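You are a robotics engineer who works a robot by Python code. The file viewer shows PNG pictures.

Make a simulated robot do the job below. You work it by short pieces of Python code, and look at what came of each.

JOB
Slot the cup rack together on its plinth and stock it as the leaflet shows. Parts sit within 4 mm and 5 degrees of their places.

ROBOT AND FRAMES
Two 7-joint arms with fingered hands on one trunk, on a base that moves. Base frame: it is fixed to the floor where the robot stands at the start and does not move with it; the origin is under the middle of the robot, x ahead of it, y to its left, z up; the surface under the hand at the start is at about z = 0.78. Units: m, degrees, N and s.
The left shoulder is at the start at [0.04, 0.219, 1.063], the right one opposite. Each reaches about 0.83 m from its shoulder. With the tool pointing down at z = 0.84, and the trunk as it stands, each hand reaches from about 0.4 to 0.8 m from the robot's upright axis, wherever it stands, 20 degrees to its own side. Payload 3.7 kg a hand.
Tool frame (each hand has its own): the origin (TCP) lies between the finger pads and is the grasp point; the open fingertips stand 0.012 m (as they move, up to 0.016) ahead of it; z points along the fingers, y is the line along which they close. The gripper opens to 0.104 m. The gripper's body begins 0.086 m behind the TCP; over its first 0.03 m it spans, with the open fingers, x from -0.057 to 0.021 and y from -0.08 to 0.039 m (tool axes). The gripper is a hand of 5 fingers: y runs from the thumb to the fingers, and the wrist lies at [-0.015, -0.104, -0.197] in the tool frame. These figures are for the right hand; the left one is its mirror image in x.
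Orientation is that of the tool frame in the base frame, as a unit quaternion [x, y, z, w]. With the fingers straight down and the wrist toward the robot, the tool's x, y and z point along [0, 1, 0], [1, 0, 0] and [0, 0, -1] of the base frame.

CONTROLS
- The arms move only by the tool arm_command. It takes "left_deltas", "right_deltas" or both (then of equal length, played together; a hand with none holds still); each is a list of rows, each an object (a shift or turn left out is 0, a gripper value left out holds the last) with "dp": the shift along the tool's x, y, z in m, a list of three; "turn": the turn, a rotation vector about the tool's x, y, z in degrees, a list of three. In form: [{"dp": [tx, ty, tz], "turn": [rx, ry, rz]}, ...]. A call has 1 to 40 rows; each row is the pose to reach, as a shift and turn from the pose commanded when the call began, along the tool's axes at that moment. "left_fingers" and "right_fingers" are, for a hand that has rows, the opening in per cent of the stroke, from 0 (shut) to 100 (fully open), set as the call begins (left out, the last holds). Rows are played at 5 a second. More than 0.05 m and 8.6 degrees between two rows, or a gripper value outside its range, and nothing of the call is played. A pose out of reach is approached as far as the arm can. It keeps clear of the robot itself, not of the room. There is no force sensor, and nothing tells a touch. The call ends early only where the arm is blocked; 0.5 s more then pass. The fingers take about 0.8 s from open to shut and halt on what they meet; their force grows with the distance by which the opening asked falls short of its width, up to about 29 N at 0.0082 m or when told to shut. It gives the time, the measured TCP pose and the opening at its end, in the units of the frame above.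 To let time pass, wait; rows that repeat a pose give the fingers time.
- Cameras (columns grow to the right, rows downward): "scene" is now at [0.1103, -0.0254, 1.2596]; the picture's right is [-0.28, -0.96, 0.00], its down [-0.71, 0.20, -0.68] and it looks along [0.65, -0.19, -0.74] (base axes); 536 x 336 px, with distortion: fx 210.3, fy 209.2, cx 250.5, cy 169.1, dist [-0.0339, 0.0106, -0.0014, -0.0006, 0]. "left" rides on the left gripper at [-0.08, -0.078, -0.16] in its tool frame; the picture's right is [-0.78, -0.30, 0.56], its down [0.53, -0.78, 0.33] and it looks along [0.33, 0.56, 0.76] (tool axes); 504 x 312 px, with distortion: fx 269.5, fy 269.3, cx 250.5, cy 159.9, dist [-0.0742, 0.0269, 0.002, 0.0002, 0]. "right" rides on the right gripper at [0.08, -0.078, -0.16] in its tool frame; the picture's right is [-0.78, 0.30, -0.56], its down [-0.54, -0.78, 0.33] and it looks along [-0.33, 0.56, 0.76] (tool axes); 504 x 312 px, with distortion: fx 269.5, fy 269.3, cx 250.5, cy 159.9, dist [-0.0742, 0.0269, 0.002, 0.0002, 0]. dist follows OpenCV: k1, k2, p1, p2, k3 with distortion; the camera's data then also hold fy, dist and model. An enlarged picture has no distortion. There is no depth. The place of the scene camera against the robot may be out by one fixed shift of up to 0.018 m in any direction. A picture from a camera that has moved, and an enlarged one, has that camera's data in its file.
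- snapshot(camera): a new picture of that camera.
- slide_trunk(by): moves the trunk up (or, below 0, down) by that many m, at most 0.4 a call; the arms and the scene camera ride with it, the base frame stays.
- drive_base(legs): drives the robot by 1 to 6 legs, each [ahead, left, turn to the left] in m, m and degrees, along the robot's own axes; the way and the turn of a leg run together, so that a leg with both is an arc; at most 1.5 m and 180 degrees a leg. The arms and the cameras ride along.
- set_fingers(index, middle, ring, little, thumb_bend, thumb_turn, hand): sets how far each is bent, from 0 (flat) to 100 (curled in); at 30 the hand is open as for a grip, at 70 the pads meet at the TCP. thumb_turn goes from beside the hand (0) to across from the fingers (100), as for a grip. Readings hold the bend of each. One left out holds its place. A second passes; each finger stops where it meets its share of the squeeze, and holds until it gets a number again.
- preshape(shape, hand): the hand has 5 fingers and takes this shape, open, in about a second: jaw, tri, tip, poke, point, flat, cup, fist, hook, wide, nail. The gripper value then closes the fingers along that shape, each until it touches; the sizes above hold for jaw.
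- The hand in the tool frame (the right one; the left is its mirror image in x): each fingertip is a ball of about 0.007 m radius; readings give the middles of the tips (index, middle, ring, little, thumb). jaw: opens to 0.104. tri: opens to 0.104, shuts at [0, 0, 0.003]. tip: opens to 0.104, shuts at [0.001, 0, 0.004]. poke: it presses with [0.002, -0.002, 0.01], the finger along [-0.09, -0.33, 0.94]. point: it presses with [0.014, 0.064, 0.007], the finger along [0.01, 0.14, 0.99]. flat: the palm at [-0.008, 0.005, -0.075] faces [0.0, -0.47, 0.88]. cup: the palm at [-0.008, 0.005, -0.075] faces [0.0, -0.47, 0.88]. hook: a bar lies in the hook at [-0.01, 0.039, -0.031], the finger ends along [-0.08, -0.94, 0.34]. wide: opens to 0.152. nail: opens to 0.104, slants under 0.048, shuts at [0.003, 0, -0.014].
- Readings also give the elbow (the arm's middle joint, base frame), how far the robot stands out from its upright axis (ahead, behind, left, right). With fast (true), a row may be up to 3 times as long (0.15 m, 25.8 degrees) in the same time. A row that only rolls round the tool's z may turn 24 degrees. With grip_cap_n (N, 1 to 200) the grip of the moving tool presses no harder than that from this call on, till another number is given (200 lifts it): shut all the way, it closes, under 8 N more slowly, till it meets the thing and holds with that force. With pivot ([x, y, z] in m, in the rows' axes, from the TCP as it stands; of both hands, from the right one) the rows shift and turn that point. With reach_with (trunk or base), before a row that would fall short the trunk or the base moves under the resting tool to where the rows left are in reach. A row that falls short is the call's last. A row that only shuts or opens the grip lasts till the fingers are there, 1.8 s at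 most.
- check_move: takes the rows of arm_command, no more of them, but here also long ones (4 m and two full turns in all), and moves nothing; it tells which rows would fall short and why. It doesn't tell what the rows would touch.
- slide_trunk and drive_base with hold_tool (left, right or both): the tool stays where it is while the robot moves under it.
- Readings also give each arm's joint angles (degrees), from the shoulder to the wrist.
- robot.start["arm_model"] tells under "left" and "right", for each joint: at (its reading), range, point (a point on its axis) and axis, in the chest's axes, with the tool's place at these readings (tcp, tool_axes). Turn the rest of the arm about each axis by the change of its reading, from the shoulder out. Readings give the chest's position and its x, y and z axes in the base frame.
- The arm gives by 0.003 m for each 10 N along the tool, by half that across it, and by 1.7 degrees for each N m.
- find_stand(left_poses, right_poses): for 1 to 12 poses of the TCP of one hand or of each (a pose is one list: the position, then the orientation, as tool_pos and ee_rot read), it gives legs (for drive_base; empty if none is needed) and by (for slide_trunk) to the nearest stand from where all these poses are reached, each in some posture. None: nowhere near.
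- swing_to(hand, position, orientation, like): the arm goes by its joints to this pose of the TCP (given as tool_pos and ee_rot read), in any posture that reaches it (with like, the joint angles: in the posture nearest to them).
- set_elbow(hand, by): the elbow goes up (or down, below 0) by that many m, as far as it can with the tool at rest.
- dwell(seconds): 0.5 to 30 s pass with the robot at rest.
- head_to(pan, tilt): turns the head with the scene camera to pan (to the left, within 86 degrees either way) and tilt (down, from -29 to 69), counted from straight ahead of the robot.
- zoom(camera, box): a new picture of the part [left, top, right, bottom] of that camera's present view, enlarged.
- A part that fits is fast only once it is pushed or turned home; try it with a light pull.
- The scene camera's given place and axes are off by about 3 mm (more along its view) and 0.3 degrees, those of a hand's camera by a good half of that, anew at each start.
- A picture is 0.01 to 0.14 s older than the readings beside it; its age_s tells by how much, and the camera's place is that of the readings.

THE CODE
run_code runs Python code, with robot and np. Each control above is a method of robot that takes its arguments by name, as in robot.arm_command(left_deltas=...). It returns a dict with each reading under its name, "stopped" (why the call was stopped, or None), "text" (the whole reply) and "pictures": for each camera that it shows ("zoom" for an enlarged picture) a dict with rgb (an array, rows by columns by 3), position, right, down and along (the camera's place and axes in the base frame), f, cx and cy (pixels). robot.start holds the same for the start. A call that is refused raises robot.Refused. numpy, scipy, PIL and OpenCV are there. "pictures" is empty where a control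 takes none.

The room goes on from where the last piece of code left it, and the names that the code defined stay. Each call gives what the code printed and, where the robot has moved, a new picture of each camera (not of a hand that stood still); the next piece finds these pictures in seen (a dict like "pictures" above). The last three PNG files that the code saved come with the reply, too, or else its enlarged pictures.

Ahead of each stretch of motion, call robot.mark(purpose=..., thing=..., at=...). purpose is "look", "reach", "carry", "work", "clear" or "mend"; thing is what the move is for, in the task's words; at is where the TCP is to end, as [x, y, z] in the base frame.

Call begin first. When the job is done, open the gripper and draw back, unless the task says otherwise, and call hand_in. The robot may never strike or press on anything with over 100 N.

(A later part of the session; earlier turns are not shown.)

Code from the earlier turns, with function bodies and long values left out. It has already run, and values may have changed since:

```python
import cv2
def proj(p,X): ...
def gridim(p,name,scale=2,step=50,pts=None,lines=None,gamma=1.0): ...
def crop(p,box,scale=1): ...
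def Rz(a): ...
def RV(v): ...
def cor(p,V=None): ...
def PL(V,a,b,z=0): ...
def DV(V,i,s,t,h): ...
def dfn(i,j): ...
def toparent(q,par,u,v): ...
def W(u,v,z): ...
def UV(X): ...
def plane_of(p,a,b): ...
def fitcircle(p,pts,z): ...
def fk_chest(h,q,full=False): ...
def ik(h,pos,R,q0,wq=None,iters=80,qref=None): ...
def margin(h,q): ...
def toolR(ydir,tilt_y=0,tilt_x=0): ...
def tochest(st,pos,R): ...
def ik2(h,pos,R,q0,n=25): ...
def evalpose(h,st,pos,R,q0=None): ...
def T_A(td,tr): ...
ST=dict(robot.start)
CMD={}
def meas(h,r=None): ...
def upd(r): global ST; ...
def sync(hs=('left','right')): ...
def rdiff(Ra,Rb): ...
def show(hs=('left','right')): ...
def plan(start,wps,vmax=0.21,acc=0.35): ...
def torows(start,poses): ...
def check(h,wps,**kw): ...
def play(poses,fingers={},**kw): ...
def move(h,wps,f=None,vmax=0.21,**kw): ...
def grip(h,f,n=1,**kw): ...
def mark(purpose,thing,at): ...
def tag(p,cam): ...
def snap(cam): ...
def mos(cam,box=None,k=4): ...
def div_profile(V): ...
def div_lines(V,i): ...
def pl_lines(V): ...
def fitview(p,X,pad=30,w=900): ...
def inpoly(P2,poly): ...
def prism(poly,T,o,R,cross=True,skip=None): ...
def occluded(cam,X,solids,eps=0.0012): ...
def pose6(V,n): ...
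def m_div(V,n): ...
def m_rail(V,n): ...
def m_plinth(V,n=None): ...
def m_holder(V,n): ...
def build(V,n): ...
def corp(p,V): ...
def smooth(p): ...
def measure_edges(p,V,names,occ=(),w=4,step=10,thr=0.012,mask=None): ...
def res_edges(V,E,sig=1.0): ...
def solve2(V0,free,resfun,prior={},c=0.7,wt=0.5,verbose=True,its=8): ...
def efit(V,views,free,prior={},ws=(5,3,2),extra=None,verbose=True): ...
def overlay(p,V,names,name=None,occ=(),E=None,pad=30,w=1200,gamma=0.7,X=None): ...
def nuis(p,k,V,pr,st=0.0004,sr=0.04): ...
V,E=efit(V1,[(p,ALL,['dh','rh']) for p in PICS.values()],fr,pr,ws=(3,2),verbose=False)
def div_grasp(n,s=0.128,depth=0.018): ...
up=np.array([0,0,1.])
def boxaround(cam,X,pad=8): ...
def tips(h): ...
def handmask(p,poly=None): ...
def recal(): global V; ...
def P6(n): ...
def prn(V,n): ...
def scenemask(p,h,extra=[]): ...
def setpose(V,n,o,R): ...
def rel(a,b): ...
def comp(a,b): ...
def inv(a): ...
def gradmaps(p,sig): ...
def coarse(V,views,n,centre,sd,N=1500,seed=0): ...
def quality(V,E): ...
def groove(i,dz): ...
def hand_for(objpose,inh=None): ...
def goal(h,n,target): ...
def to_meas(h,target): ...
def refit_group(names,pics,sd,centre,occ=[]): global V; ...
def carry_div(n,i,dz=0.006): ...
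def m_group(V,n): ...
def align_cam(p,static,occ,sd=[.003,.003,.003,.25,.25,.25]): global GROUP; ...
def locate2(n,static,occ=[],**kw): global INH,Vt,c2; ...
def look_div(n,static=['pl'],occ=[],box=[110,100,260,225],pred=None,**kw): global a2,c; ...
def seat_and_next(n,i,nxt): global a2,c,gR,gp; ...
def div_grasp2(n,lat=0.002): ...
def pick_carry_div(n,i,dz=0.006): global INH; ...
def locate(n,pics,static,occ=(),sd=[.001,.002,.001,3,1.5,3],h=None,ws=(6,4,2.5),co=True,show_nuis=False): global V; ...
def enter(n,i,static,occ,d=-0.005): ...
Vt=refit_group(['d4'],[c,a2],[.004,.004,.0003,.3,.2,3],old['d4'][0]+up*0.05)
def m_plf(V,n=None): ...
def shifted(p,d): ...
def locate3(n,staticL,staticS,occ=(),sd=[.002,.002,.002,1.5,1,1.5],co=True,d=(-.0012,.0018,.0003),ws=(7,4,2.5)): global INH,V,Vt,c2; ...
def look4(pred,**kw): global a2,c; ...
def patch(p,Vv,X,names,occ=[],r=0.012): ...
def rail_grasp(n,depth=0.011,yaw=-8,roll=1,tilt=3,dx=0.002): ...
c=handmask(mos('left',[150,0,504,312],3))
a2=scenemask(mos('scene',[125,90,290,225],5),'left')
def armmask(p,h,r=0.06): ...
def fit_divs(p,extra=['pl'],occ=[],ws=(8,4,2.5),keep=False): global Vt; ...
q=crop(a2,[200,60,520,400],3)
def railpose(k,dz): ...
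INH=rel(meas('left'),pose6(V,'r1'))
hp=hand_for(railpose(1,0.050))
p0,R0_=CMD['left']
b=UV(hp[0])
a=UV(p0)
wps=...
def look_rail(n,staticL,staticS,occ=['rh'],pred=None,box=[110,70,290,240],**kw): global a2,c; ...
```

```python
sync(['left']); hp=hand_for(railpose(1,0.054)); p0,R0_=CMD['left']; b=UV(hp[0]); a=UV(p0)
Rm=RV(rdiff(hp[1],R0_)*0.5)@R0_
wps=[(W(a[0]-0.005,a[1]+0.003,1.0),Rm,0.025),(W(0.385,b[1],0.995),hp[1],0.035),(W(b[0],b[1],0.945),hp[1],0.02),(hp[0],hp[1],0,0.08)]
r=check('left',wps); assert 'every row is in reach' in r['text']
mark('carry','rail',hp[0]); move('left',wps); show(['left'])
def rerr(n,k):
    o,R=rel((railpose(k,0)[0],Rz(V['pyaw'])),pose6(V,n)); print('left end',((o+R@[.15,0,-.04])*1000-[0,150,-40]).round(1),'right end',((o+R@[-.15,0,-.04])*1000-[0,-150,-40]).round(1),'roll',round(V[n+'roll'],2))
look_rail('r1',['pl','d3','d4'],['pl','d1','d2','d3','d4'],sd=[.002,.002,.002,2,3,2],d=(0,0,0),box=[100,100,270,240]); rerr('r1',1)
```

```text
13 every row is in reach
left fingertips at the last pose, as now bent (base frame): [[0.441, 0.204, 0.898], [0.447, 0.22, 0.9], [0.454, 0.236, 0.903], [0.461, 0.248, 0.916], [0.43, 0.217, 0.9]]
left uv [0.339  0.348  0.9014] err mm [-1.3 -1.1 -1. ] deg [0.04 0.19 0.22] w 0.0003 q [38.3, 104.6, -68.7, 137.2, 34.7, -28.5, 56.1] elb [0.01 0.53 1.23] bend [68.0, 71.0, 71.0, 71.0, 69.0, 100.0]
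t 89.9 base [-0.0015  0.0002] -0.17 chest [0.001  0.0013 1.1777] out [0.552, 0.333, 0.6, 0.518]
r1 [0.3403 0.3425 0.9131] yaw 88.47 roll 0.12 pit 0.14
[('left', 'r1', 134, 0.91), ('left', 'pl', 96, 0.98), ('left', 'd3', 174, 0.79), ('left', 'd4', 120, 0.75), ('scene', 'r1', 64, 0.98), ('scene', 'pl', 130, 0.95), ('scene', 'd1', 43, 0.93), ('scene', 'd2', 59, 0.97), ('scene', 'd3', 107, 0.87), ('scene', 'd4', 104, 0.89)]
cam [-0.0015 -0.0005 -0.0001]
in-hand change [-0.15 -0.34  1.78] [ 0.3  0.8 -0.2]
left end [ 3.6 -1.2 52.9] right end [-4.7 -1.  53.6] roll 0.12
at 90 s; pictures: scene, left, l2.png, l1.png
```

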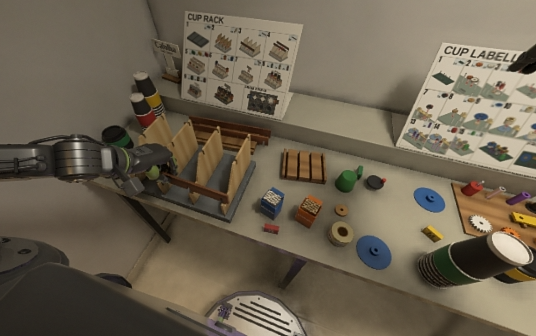

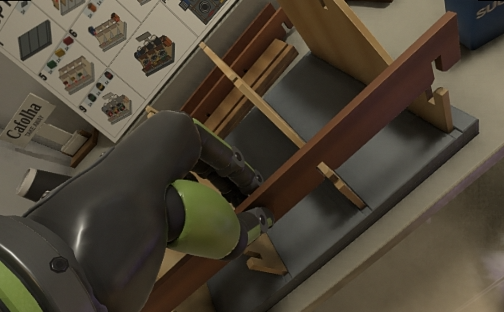

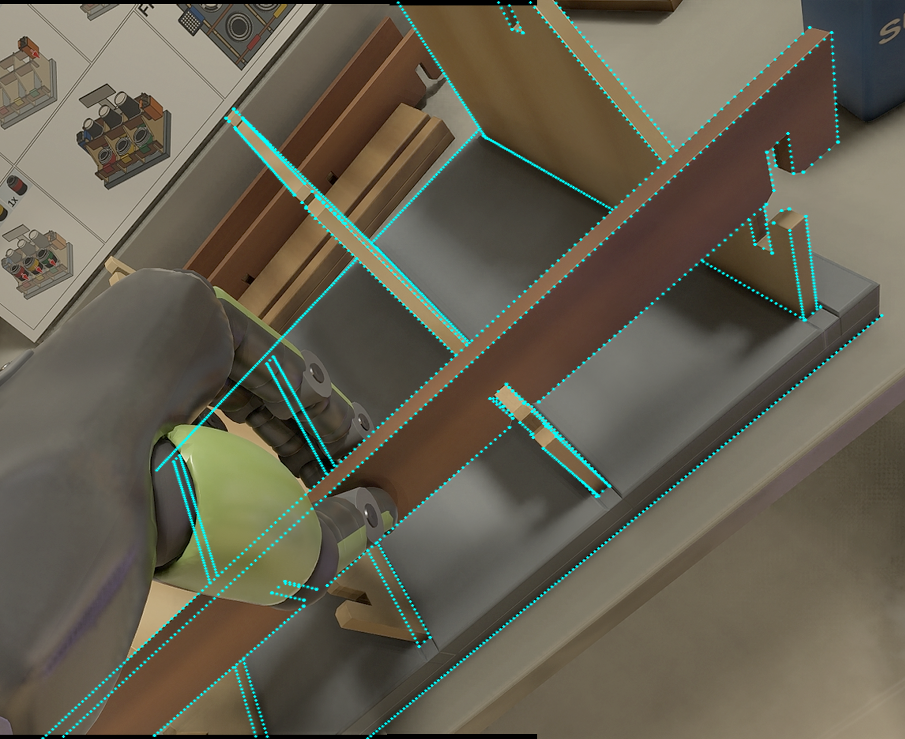

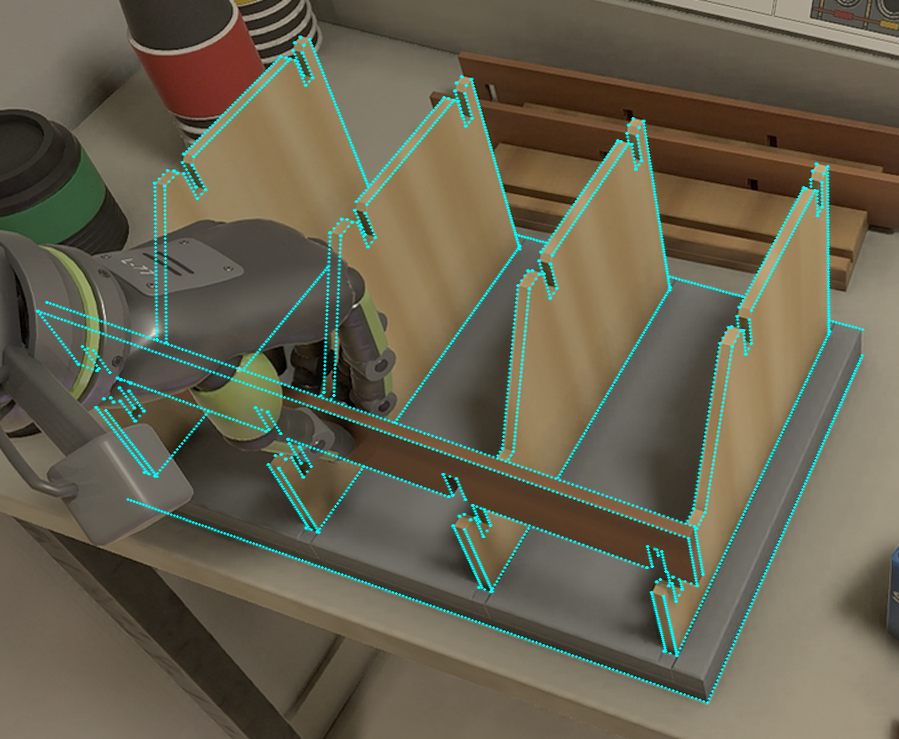

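```python
hp=goal('left','r1',railpose(1,0.0425))
move('left',[(hp[0],hp[1],0,0.04)]); show(['left'])
look_rail('r1',['pl','d3','d4'],['pl','d1','d2','d3','d4'],sd=[.002,.002,.002,1,1,1.5],d=(-.001,0,0),box=[100,100,270,240],pred=railpose(1,0.0425)); rerr('r1',1)
print([UV(t).round(4) for t in tips('left')])
```

```text
left uv [0.3402 0.3495 0.8925] err mm [-0.5 -0.6  0.9] deg [-0.18 -0.01  0.38] w 0.0003 q [39.7, 103.0, -71.9, 137.0, 28.7, -30.1, 61.5] elb [0.02 0.53 1.22] bend [68.0, 71.0, 71.0, 71.0, 69.0, 100.0]
t 90.6 base [-0.0015  0.0002] -0.17 chest [0.0011 0.0014 1.1777] out [0.552, 0.333, 0.602, 0.518]
r1 [0.3415 0.3435 0.9024] yaw 90.2 roll -0.2 pit 0.23
[('left', 'r1', 135, 0.9), ('left', 'pl', 95, 0.95), ('left', 'd3', 180, 0.73), ('left', 'd4', 108, 0.69), ('scene', 'r1', 64, 0.98), ('scene', 'pl', 128, 0.97), ('scene', 'd1', 47, 0.94), ('scene', 'd2', 64, 0.94), ('scene', 'd3', 108, 0.94), ('scene', 'd4', 107, 0.88)]
cam [-0.0005 -0.0007 -0.0009]
in-hand change [ 0.   -0.03  0.02] [-0.6 -0.1  1.8]
left end [ 0.5 -0.1 42. ] right end [ 1.2 -0.1 43.2] roll -0.2
[array([0.3472, 0.3423, 0.8878]), array([0.3478, 0.3587, 0.8899]), array([0.3477, 0.3764, 0.8934]), array([0.3502, 0.3912, 0.9062]), array([0.332 , 0.3494, 0.8897])]
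at 91 s; pictures: scene, left, l2.png, l1.png
```

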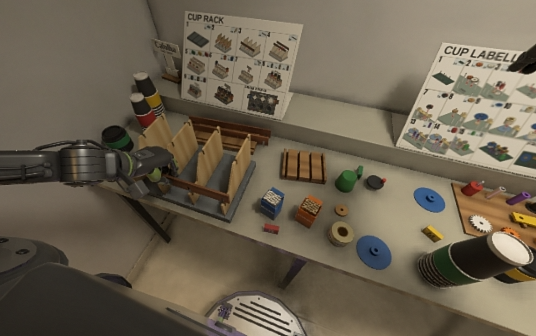

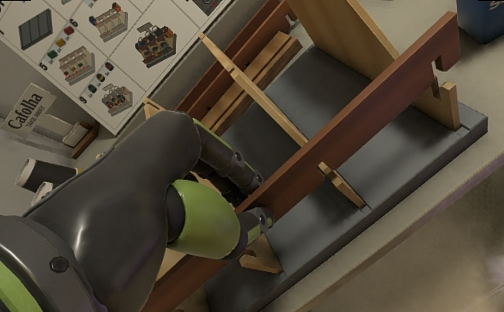

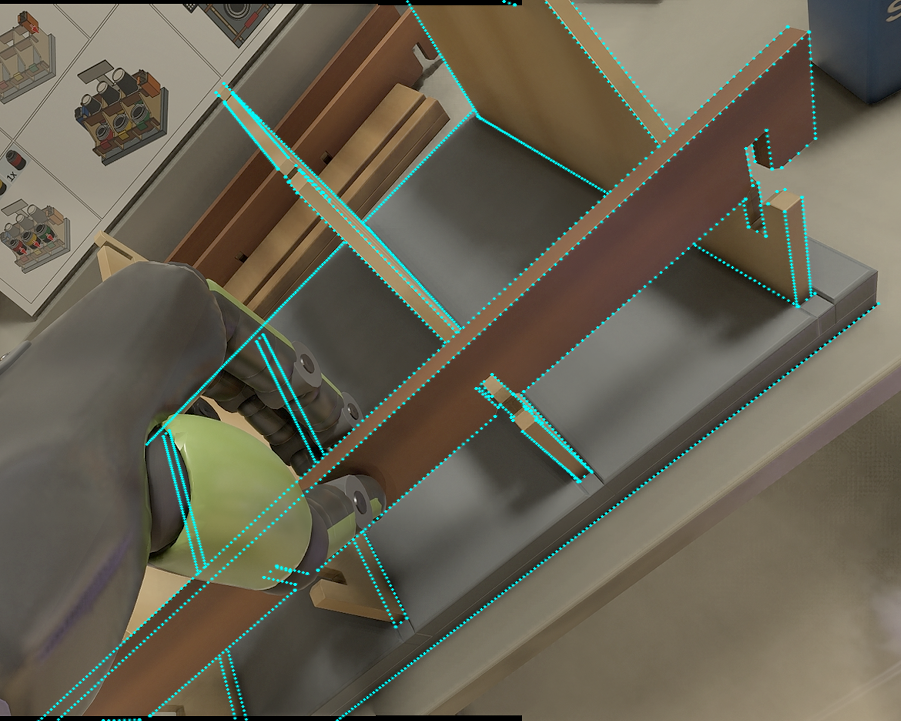

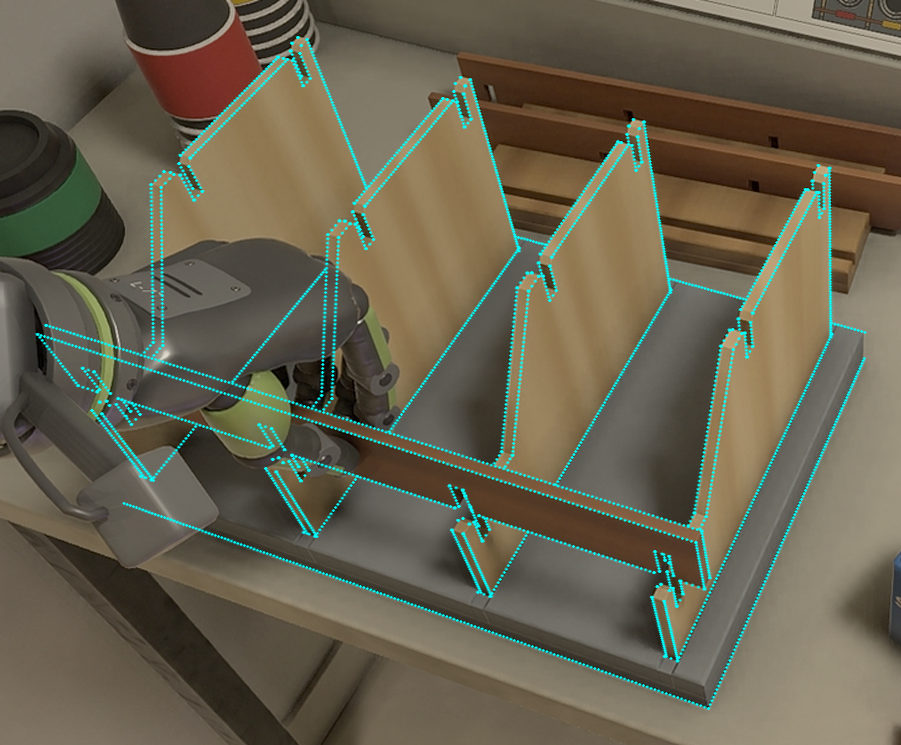

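```python
h1=goal('left','r1',railpose(1,0.038)); hp=goal('left','r1',railpose(1,0.004))
mark('work','rail',hp[0]); move('left',[(h1[0],h1[1],0.001,0.015),(hp[0]+up*0.026,hp[1],0.002,0.02),(hp[0],hp[1],0,0.04)]); show(['left'])
look_rail('r1',['pl','d3','d4'],['pl','d1','d2','d3','d4'],sd=[.002,.002,.004,1,2,1],d=(-.001,0,0),box=[100,100,270,240],pred=railpose(1,0.005)); rerr('r1',1)
```

```text
left uv [0.3399 0.3487 0.8619] err mm [ 0.  -1.5  8.9] deg [ 0.27 -0.65  0.55] w 0.0003 q [39.6, 99.0, -77.3, 134.1, 17.7, -30.0, 68.2] elb [0.03 0.54 1.2 ] bend [69.0, 71.0, 71.0, 71.0, 69.0, 100.0]
t 92.7 base [-0.0015  0.0003] -0.17 chest [-0.      0.0003  1.1777] out [0.55, 0.334, 0.602, 0.519]
r1 [0.3408 0.3454 0.875 ] yaw 89.95 roll 0.96 pit 3.12
[('left', 'r1', 123, 0.92), ('left', 'pl', 92, 0.91), ('left', 'd3', 194, 0.78), ('left', 'd4', 94, 0.63), ('scene', 'r1', 56, 1.0), ('scene', 'pl', 122, 0.99), ('scene', 'd1', 64, 0.89), ('scene', 'd2', 70, 0.96), ('scene', 'd3', 108, 0.88), ('scene', 'd4', 103, 0.84)]
cam [-0.0006 -0.     -0.0006]
in-hand change [ 0.86 -3.82 -0.1 ] [ 2.8 -0.6 -3.2]
left end [-0.4 -0.5  7. ] right end [-0.9 -0.  23.4] roll 0.96
at 93 s; pictures: scene, left, l2.png, l1.png
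```

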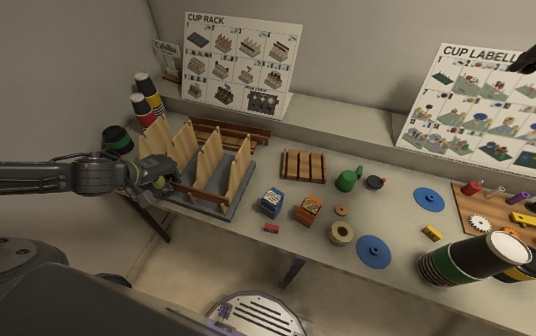

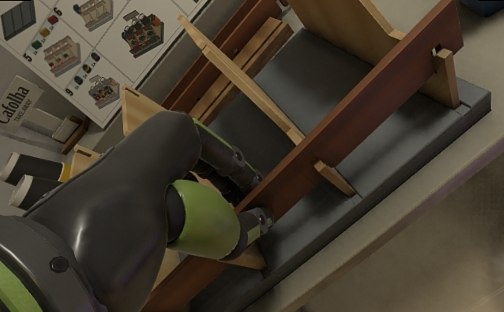

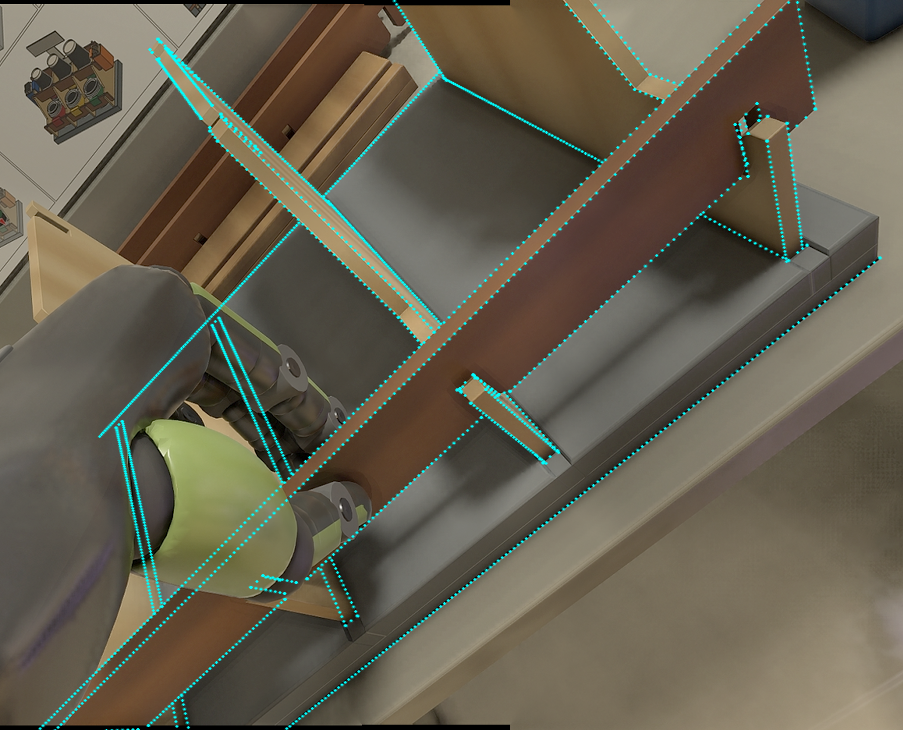

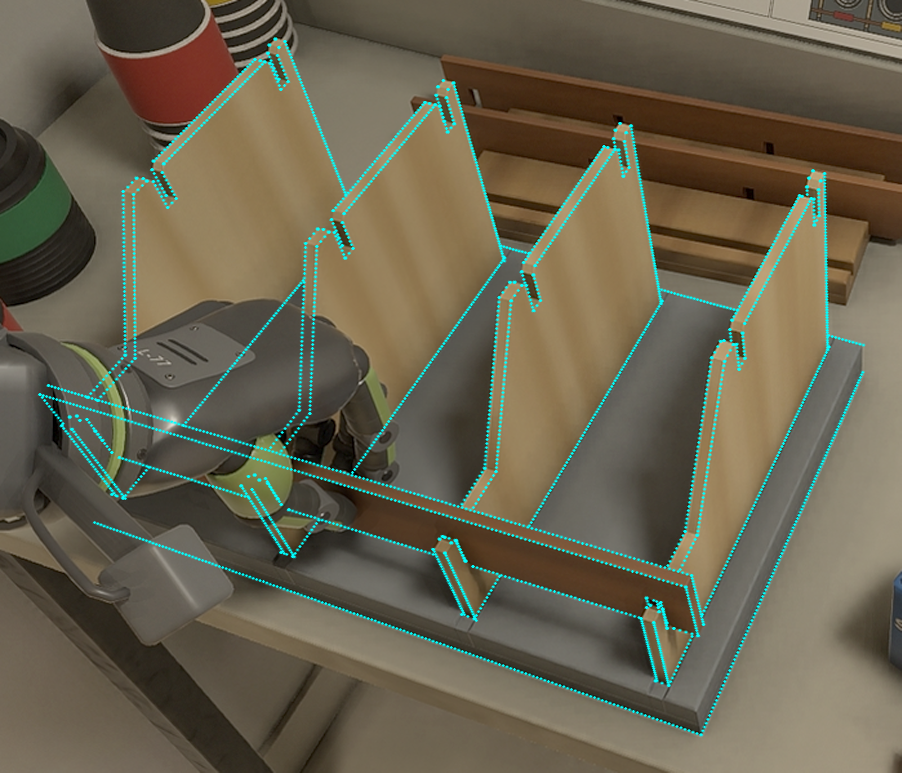

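```python
p0,R0_=CMD['left']; mark('mend','rail',p0+up*0.009)
move('left',[(p0+up*0.009,None,0,0.04)]); show(['left'])
grip('left',20); show(['left'])
def look_rail_static(n,k,staticL,staticS,box=[100,100,270,240],sd=[.001,.001,.008,1,3,.5],occ=['rh']):
    global c,a2,INH
    I=INH; c=handmask(mos('left',[100,0,504,312],3)); a2=armmask(mos('scene',box,5),'left')
    locate3(n,staticL,staticS,occ,sd=sd,d=(-.001,0,0)); rerr(n,k); INH=I
look_rail_static('r1',1,['pl','d3','d4'],['pl','d1','d2','d3','d4'],sd=[.001,.001,.008,3,1,.5])
```

```text
left uv [0.3404 0.3496 0.8632] err mm [ 0.5 -0.6  1.2] deg [ 0.15 -0.09  0.54] w 0.0003 q [39.3, 99.6, -76.7, 134.4, 19.5, -29.9, 67.0] elb [0.02 0.53 1.21] bend [68.0, 71.0, 71.0, 71.0, 69.0, 100.0]
t 93.5 base [-0.0015  0.0002] -0.17 chest [0.0019 0.0013 1.178 ] out [0.552, 0.333, 0.603, 0.518]
left uv [0.3392 0.3486 0.8623] err mm [-0.7 -1.5  0.3] deg [0.14 0.07 0.39] w 0.0205 q [39.3, 99.4, -76.8, 134.5, 19.4, -30.1, 67.0] elb [0.02 0.54 1.21] bend [61.0, 62.0, 62.0, 62.0, 63.0, 100.0]
t 94.8 base [-0.0015  0.0002] -0.17 chest [0.0017 0.001  1.1781] out [0.552, 0.333, 0.603, 0.518]
r1 [0.3411 0.3457 0.8747] yaw 89.94 roll 1.28 pit 3.11
[('left', 'r1', 121, 0.92), ('left', 'pl', 92, 0.97), ('left', 'd3', 113, 0.41), ('left', 'd4', 90, 0.68), ('scene', 'r1', 54, 0.98), ('scene', 'pl', 122, 1.0), ('scene', 'd1', 64, 0.91), ('scene', 'd2', 70, 0.96), ('scene', 'd3', 110, 0.42), ('scene', 'd4', 105, 0.85)]
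cam [-0.0006 -0.0007  0.0005]
in-hand change [-0.36  0.23 -0.14] [0.4 0.7 0.8]
left end [-0.4 -0.2  6.8] right end [-0.8  0.2 23.1] roll 1.28
at 95 s; pictures: scene, left, l2.png, l1.png
```

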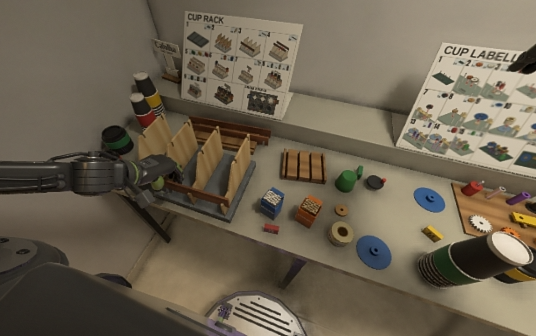

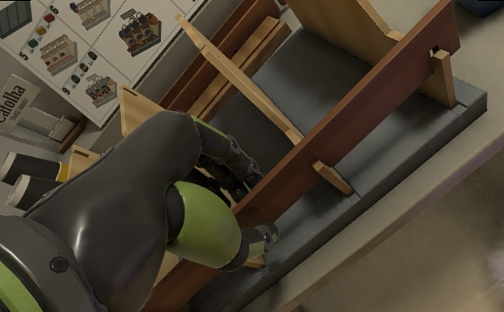

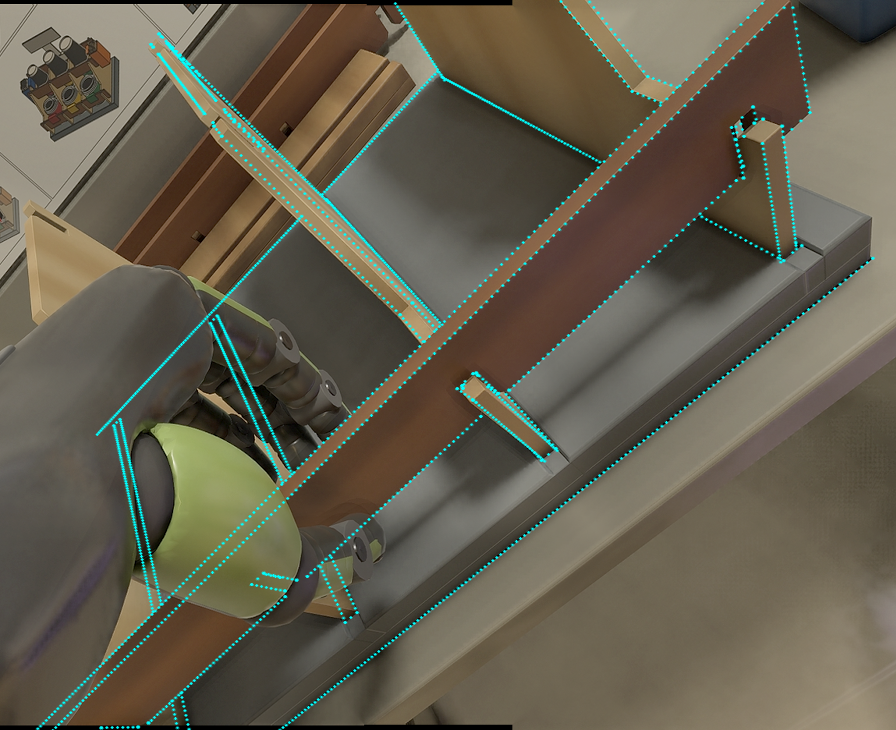

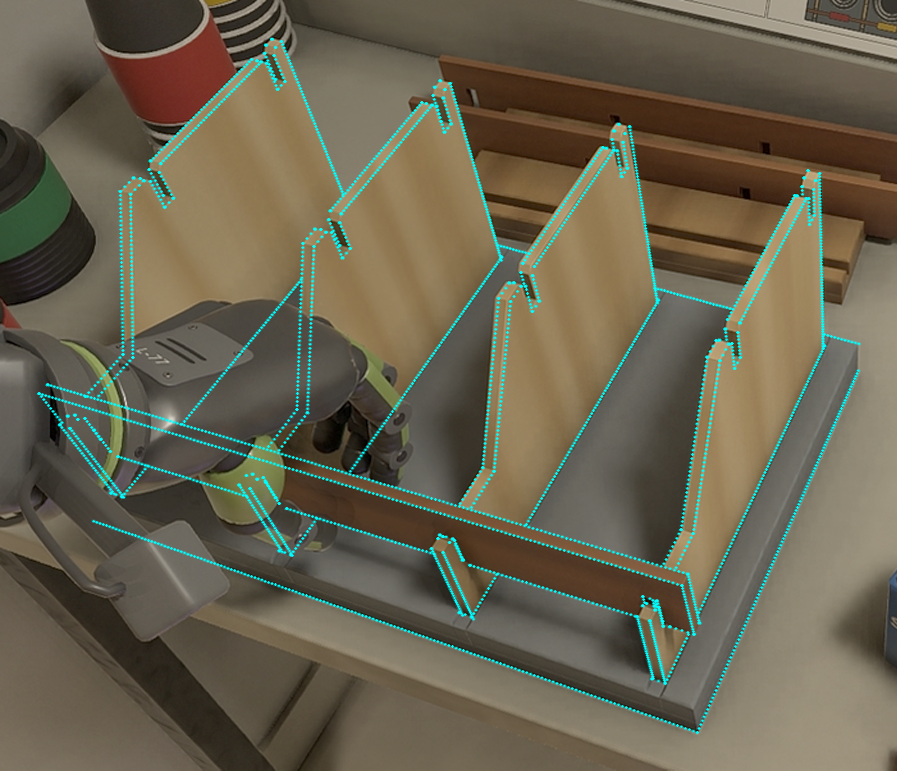

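```python
p0,R0_=CMD['left']; Rp=toolR(-40,0,0)
tp=W(0.3425,0.232,0.8805+0.0105)
w1=[(p0+up*0.042,None,0,0.1)]
w2=[(tp+up*0.022,Rp,0.012),(tp+up*0.004,Rp,0.002,0.06),(tp-up*0.015,Rp,0,0.02)]
r=check('left',w1+w2); assert 'every row is in reach' in r['text']
mark('mend','rail',tp-up*0.015)
move('left',w1); move('left',w2,f=0); show(['left'])
V['r1z']-=0.007; V['r1pit']=0.5
look_rail_static('r1',1,['pl','d4'],['pl','d1','d2','d3','d4'],sd=[.001,.001,.008,3,1,.5])
```

```text
16 every row is in reach
left fingertips at the last pose, as now bent (base frame): [[0.404, 0.083, 0.872], [0.419, 0.092, 0.872], [0.433, 0.101, 0.876], [0.447, 0.107, 0.888], [0.39, 0.118, 0.873]]
left uv [0.3429 0.2296 0.8773] err mm [ 0.4 -2.4  1.3] deg [-0.13  0.19  0.12] w 0.0 q [31.8, 81.0, -53.7, 135.7, 57.4, -45.2, 19.5] elb [0.09 0.53 1.13] bend [70.0, 71.0, 71.0, 71.0, 74.0, 100.0]
t 99.1 base [-0.0015  0.0002] -0.17 chest [0.0012 0.0009 1.1785] out [0.552, 0.333, 0.6, 0.518]
r1 [0.3411 0.3434 0.8601] yaw 90.19 roll 0.01 pit -0.09
[('left', 'r1', 65, 0.92), ('left', 'pl', 24, 0.96), ('left', 'd4', 95, 0.86), ('scene', 'r1', 20, 1.0), ('scene', 'pl', 83, 0.96), ('scene', 'd1', 19, 0.89), ('scene', 'd2', 30, 1.0), ('scene', 'd3', 39, 0.97), ('scene', 'd4', 95, 0.88)]
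cam [-0.0013 -0.0013 -0.0007]
in-hand change [ -5.35   7.14 -28.7 ] [ 88.8 -77.3  29.9]
left end [-0.  -0.   0.5] right end [ 0.6 -0.   0. ] roll 0.01
at 99 s; pictures: scene, left, l2.png, l1.png
```

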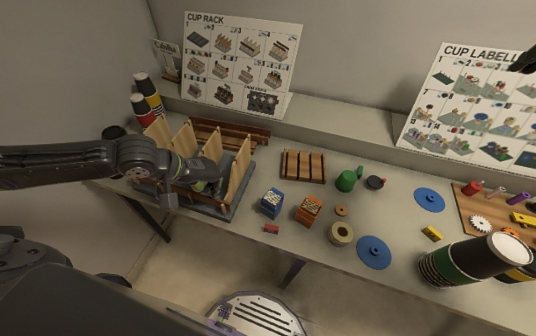

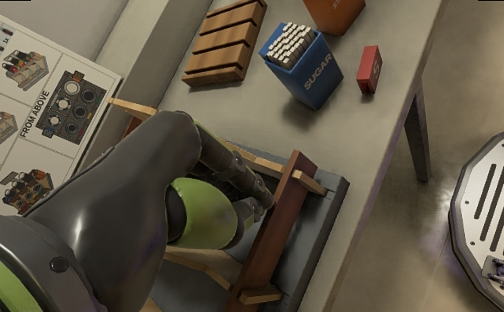

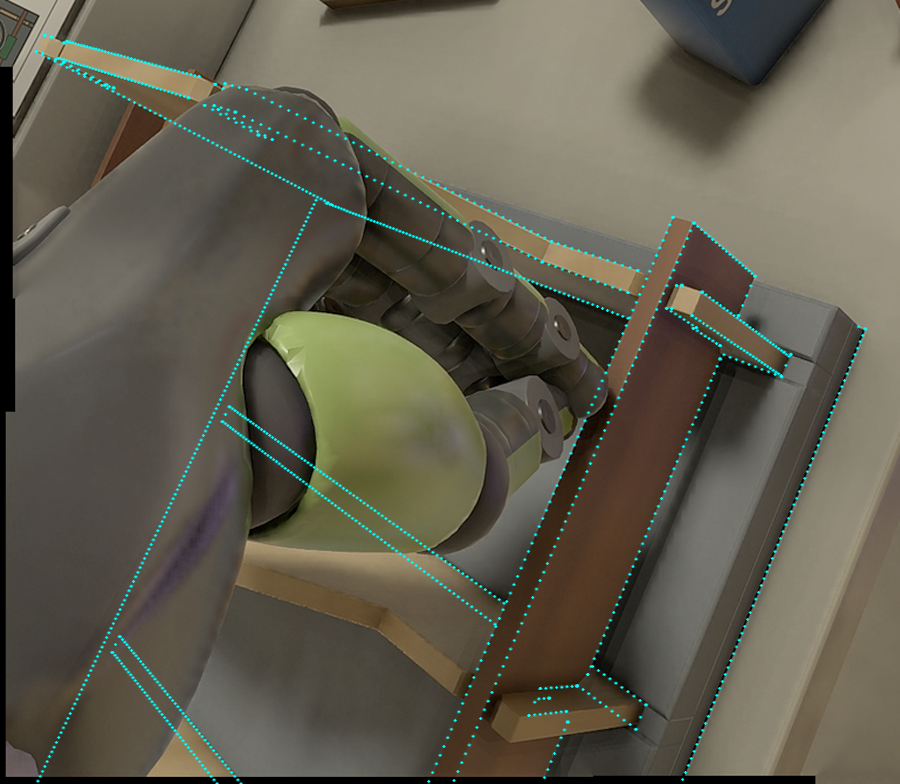

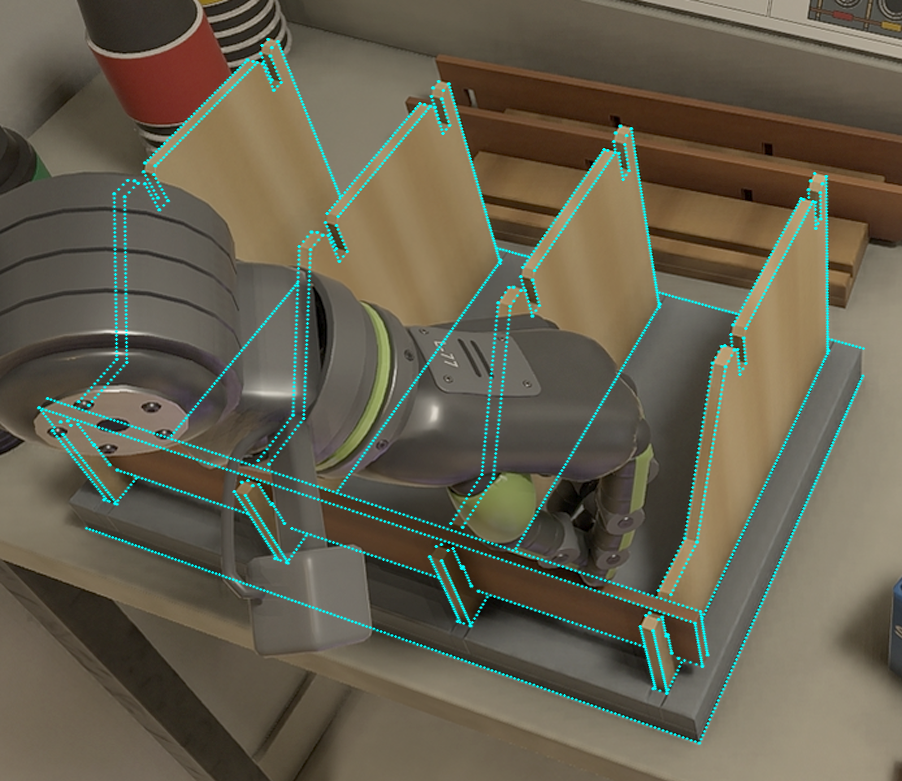

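```python
setpose(V,'r1',*railpose(1,0))
gp,gR=rail_grasp('r2',yaw=-11,roll=4,tilt=7,dx=0.001); sync(['left']); p0,R0_=CMD['left']
wps=[(p0+up*0.10,None,0.035),(W(0.61,UV(gp)[1],0.975),gR,0.04),(gp+up*0.06,gR,0.02),(gp+up*0.035,gR,0,0.1)]
r=check('left',wps); assert 'every row is in reach' in r['text']
mark('reach','rail',gp+up*0.035); move('left',wps,f=20); show(['left'])
c=handmask(mos('left',[100,0,504,312],3)); a2=armmask(mos('scene',[110,90,290,240],5),'left')
old={n:pose6(V,n) for n in ['r2','r3']}; Vt=refit_group(['r2','r3'],[c,a2],[.002,.002,.0003,.2,.2,1],old['r2'][0],['rh','d1','d2','d3','d4'])
overlay(c,Vt,['r2','r3'],'l2.png',['rh'],w=700); overlay(a2,Vt,['r1','r2','r3','d1','d2','d3','d4'],'l1.png',['rh','pl'],w=800);
```

```text
15 every row is in reach
left fingertips at the last pose, as now bent (base frame): [[0.716, 0.09, 0.845], [0.722, 0.105, 0.848], [0.729, 0.12, 0.853], [0.736, 0.132, 0.867], [0.716, 0.097, 0.849]]
left uv [0.6403 0.3314 0.8486] err mm [ 0.7  1.7 -1.1] deg [ 0.12 -0.18  0.09] w 0.02 q [52.2, 43.7, -52.0, 74.1, 43.5, -53.4, 17.9] elb [0.24 0.42 1.04] bend [61.0, 62.0, 62.0, 62.0, 62.0, 100.0]
t 102.5 base [-0.0015  0.0002] -0.17 chest [0.0033 0.0005 1.1793] out [0.694, 0.332, 0.502, 0.519]
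[('left', 'r2', 77, 0.88), ('left', 'r3', 73, 0.86), ('scene', 'r2', 50, 0.96), ('scene', 'r3', 37, 0.95)]
r2 [0.6394 0.3283 0.8257] yaw 94.79 roll 0.07 pit -0.01
r3 [0.6816 0.332  0.8258] yaw 94.81 roll 0.14 pit -0.01
at 103 s; pictures: scene, left, l2.png, l1.png
```

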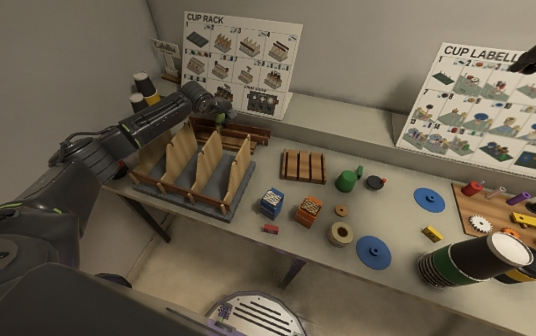

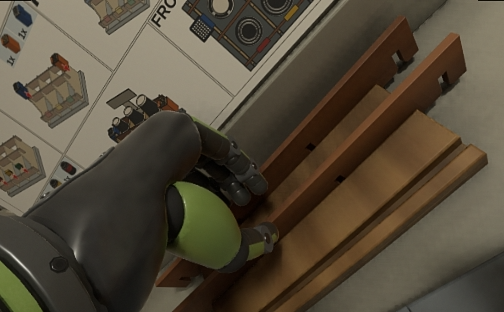

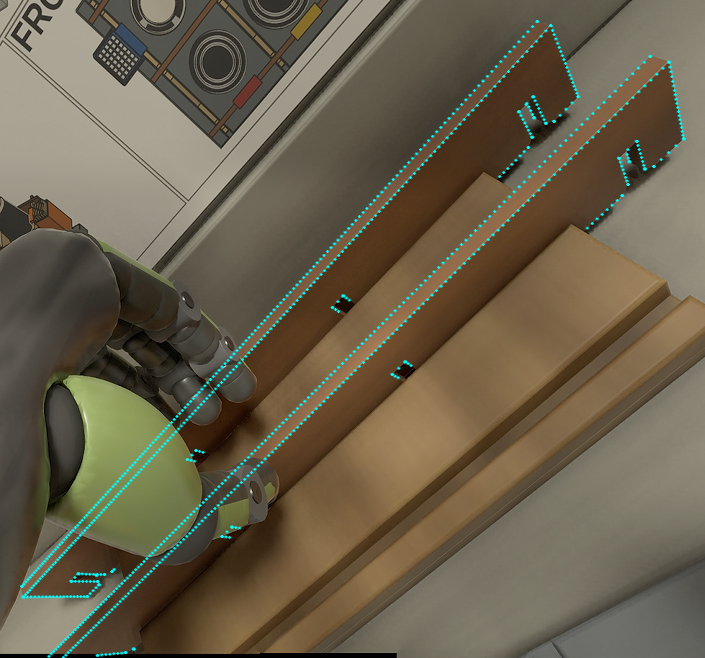

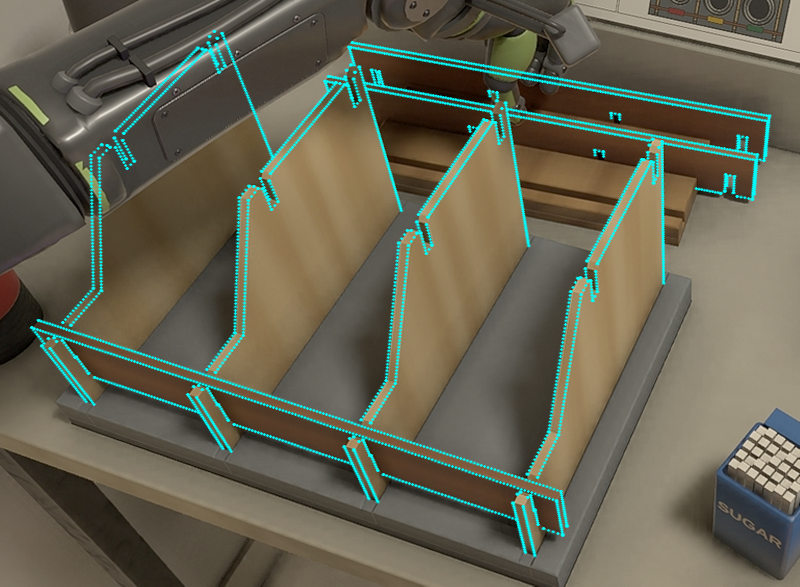

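```python
def pick_carry_rail(n,k):
    global INH
    gp,gR=rail_grasp(n,yaw=-11,roll=4,tilt=7,dx=0.001); hp=to_meas('left',(gp,gR)); mark('reach','rail',gp)
    move('left',[(hp[0],hp[1],0,0.06)],f=12); show(['left'])
    grip('left',0); show(['left']); print(ST['left_fingertips'])
    INH=rel((gp,gR),pose6(V,n))
    p0,R0_=CMD['left']; a=UV(p0); hp=hand_for(railpose(k,0.058)); b=UV(hp[0])
    wps=[(W(a[0],a[1],0.87),None,0.02,0.1),(W(a[0]-0.02,a[1]+0.004,1.005),hp[1],0.035),(W(b[0],b[1],1.002),hp[1],0.02),(hp[0],hp[1],0,0.08)]
    r=robot.check_move(left_deltas=torows(CMD['left'],plan(CMD['left'],wps))); assert 'every row is in reach' in r['text'],r['text']
    mark('carry','rail',hp[0]); move('left',wps); show(['left'])
pick_carry_rail('r2',2)
look_rail('r2',['pl','d3','d4'],['pl','d1','d2','d3','d4','r1'],sd=[.002,.002,.002,3,4,3],d=(-.001,0,0),box=[100,80,280,240]); rerr('r2',2)
```

```text
left uv [0.6369 0.3279 0.8174] err mm [-0.1  0.5  1.5] deg [ 0.15 -0.48  0.1 ] w 0.013 q [50.6, 42.5, -54.2, 71.5, 41.6, -49.2, 20.0] elb [0.24 0.42 1.03] bend [68.0, 69.0, 69.0, 69.0, 65.0, 100.0]
t 103.8 base [-0.0015  0.0002] -0.17 chest [ 0.0026 -0.0005  1.1792] out [0.687, 0.333, 0.496, 0.519]
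left uv [0.6367 0.3283 0.817 ] err mm [-0.4  0.8  1.1] deg [-0.05 -0.18  0.2 ] w 0.0097 q [50.6, 42.4, -54.2, 71.3, 42.0, -49.3, 19.7] elb [0.24 0.42 1.03] bend [67.0, 70.0, 70.0, 70.0, 67.0, 100.0]
t 104.5 base [-0.0015  0.0002] -0.17 chest [ 0.0027 -0.0004  1.1791] out [0.686, 0.333, 0.496, 0.519]
[[-0.0059, 0.0115, 0.0044], [0.0111, 0.0088, 0.0017], [0.0284, 0.0077, -0.0003], [0.0427, 0.0093, -0.0121], [-0.0019, -0.0056, 0.0003]]
left uv [0.4309 0.3475 0.9768] err mm [-2.5  2.8  0. ] deg [-0.1   0.16  0.06] w 0.0038 q [44.9, 86.0, -45.2, 127.5, 59.8, -59.6, 34.2] elb [0.08 0.53 1.16] bend [68.0, 70.0, 70.0, 71.0, 69.0, 100.0]
t 107.8 base [-0.0015  0.0002] -0.17 chest [ 0.0015 -0.0006  1.1764] out [0.551, 0.335, 0.604, 0.517]
r2 [0.4354 0.3451 0.9839] yaw 91.03 roll 3.91 pit -0.72
[('left', 'r2', 137, 0.88), ('left', 'pl', 80, 0.99), ('left', 'd3', 173, 0.87), ('left', 'd4', 127, 0.77), ('scene', 'r2', 70, 0.94), ('scene', 'pl', 156, 0.91), ('scene', 'd1', 59, 0.95), ('scene', 'd2', 55, 0.84), ('scene', 'd3', 95, 0.84), ('scene', 'd4', 100, 0.87), ('scene', 'r1', 110, 0.98)]
cam [-0.0005 -0.0016  0.0006]
in-hand change [ 3.92  0.09 -0.43] [-1.2  2.9  4. ]
left end [-4.7  1.9 56.1] right end [ 0.2  2.  52.3] roll 3.91
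at 108 s; pictures: scene, left, l2.png, l1.png
```

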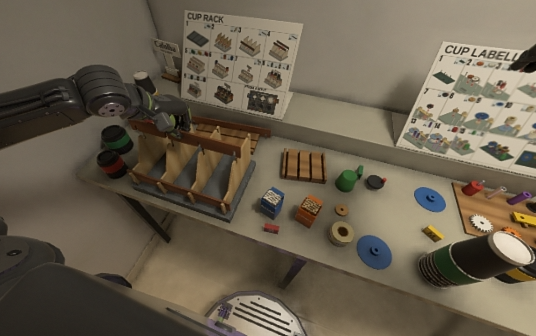

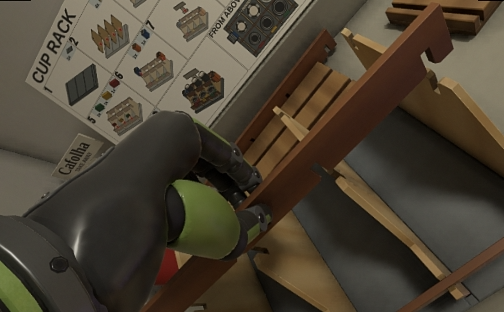

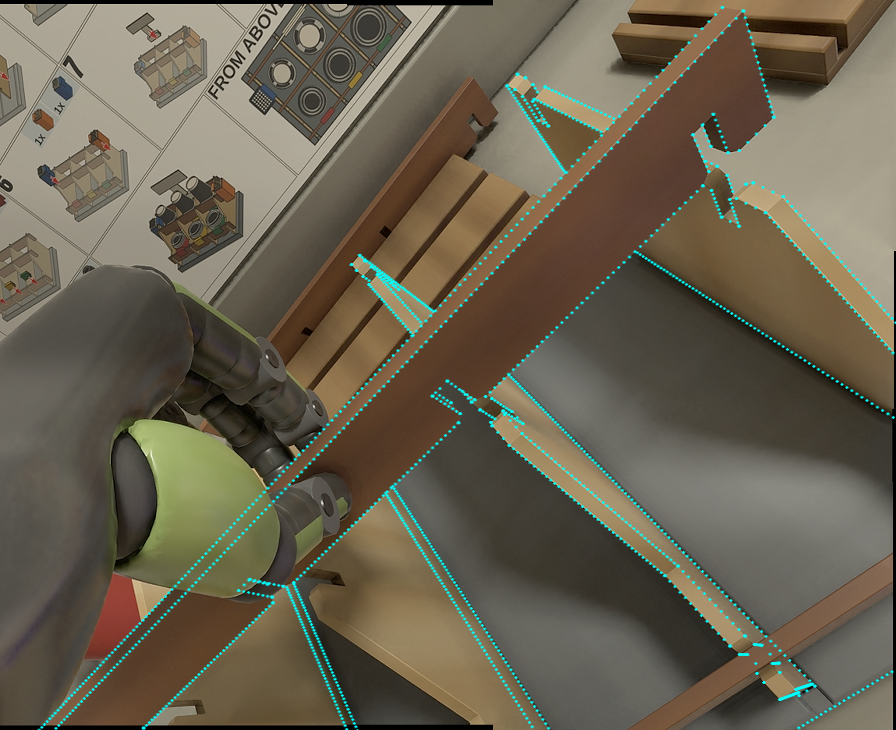

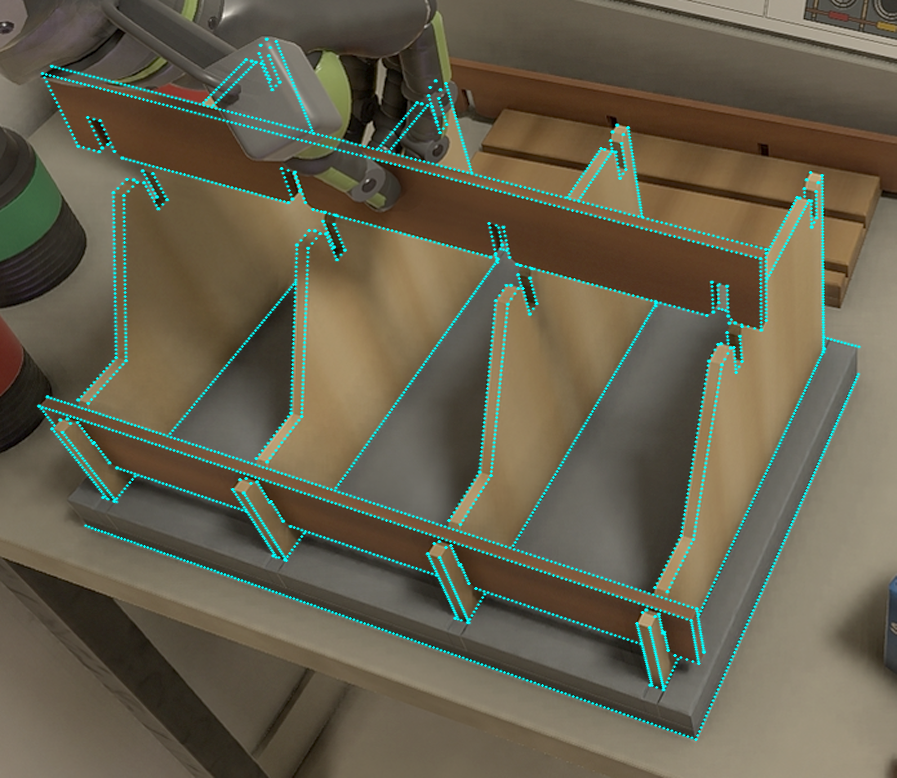

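```python
def lr(n,k,dz,sd=[.002,.002,.002,1.5,1,1.5]):
    look_rail(n,['pl','d3','d4'],['pl','d1','d2','d3','d4','r1']+(['r2'] if k==3 else []),sd=sd,d=(-.001,-.001,0),box=[100,80,280,240],pred=railpose(k,dz)); rerr(n,k)
hp=goal('left','r2',railpose(2,0.0425))
move('left',[(hp[0],hp[1],0,0.04)]); show(['left'])
lr('r2',2,0.0425); fit_divs(a2,['pl','r1'],['r2'],ws=(4,2.5))
```

```text
left uv [0.4332 0.3433 0.9652] err mm [-0.3  0.2  0.4] deg [-0.06  0.17  0.07] w 0.0039 q [41.5, 88.8, -47.5, 129.1, 53.0, -51.2, 38.8] elb [0.07 0.54 1.17] bend [68.0, 70.0, 70.0, 71.0, 68.0, 100.0]
t 108.8 base [-0.0015  0.0002] -0.17 chest [ 0.0015 -0.0006  1.1764] out [0.552, 0.335, 0.604, 0.517]
r2 [0.4359 0.3435 0.9721] yaw 86.57 roll 0.93 pit 0.54
[('left', 'r2', 149, 0.83), ('left', 'pl', 70, 0.99), ('left', 'd3', 179, 0.87), ('left', 'd4', 120, 0.8), ('scene', 'r2', 71, 0.93), ('scene', 'pl', 151, 0.92), ('scene', 'd1', 45, 0.96), ('scene', 'd2', 50, 0.86), ('scene', 'd3', 94, 0.85), ('scene', 'd4', 96, 0.86), ('scene', 'r1', 112, 0.96)]
cam [-0.0004 -0.0012 -0.0004]
in-hand change [ 0.38 -1.22  3.44] [ 2.2 -1.9  0.5]
left end [ 9.3 -0.7 40.9] right end [-8.9 -0.1 43.8] roll 0.93
[('scene', 'd1', 44, 0.95), ('scene', 'd2', 50, 0.86), ('scene', 'd3', 94, 0.86), ('scene', 'd4', 95, 0.86), ('scene', 'pl', 152, 0.84), ('scene', 'r1', 112, 0.97)]
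d1 [0.4348 0.4939 0.7884] yaw 0.08 roll 0.28 pit -0.01
d2 [0.4347 0.3937 0.7884] yaw 0.07 roll 0.12 pit -0.02
d3 [0.4349 0.2935 0.7885] yaw 0.08 roll 0.19 pit -0.01
d4 [0.435  0.1933 0.7885] yaw 0.04 roll 0.11 pit -0.0
at 109 s; pictures: scene, left, l2.png, l1.png
```

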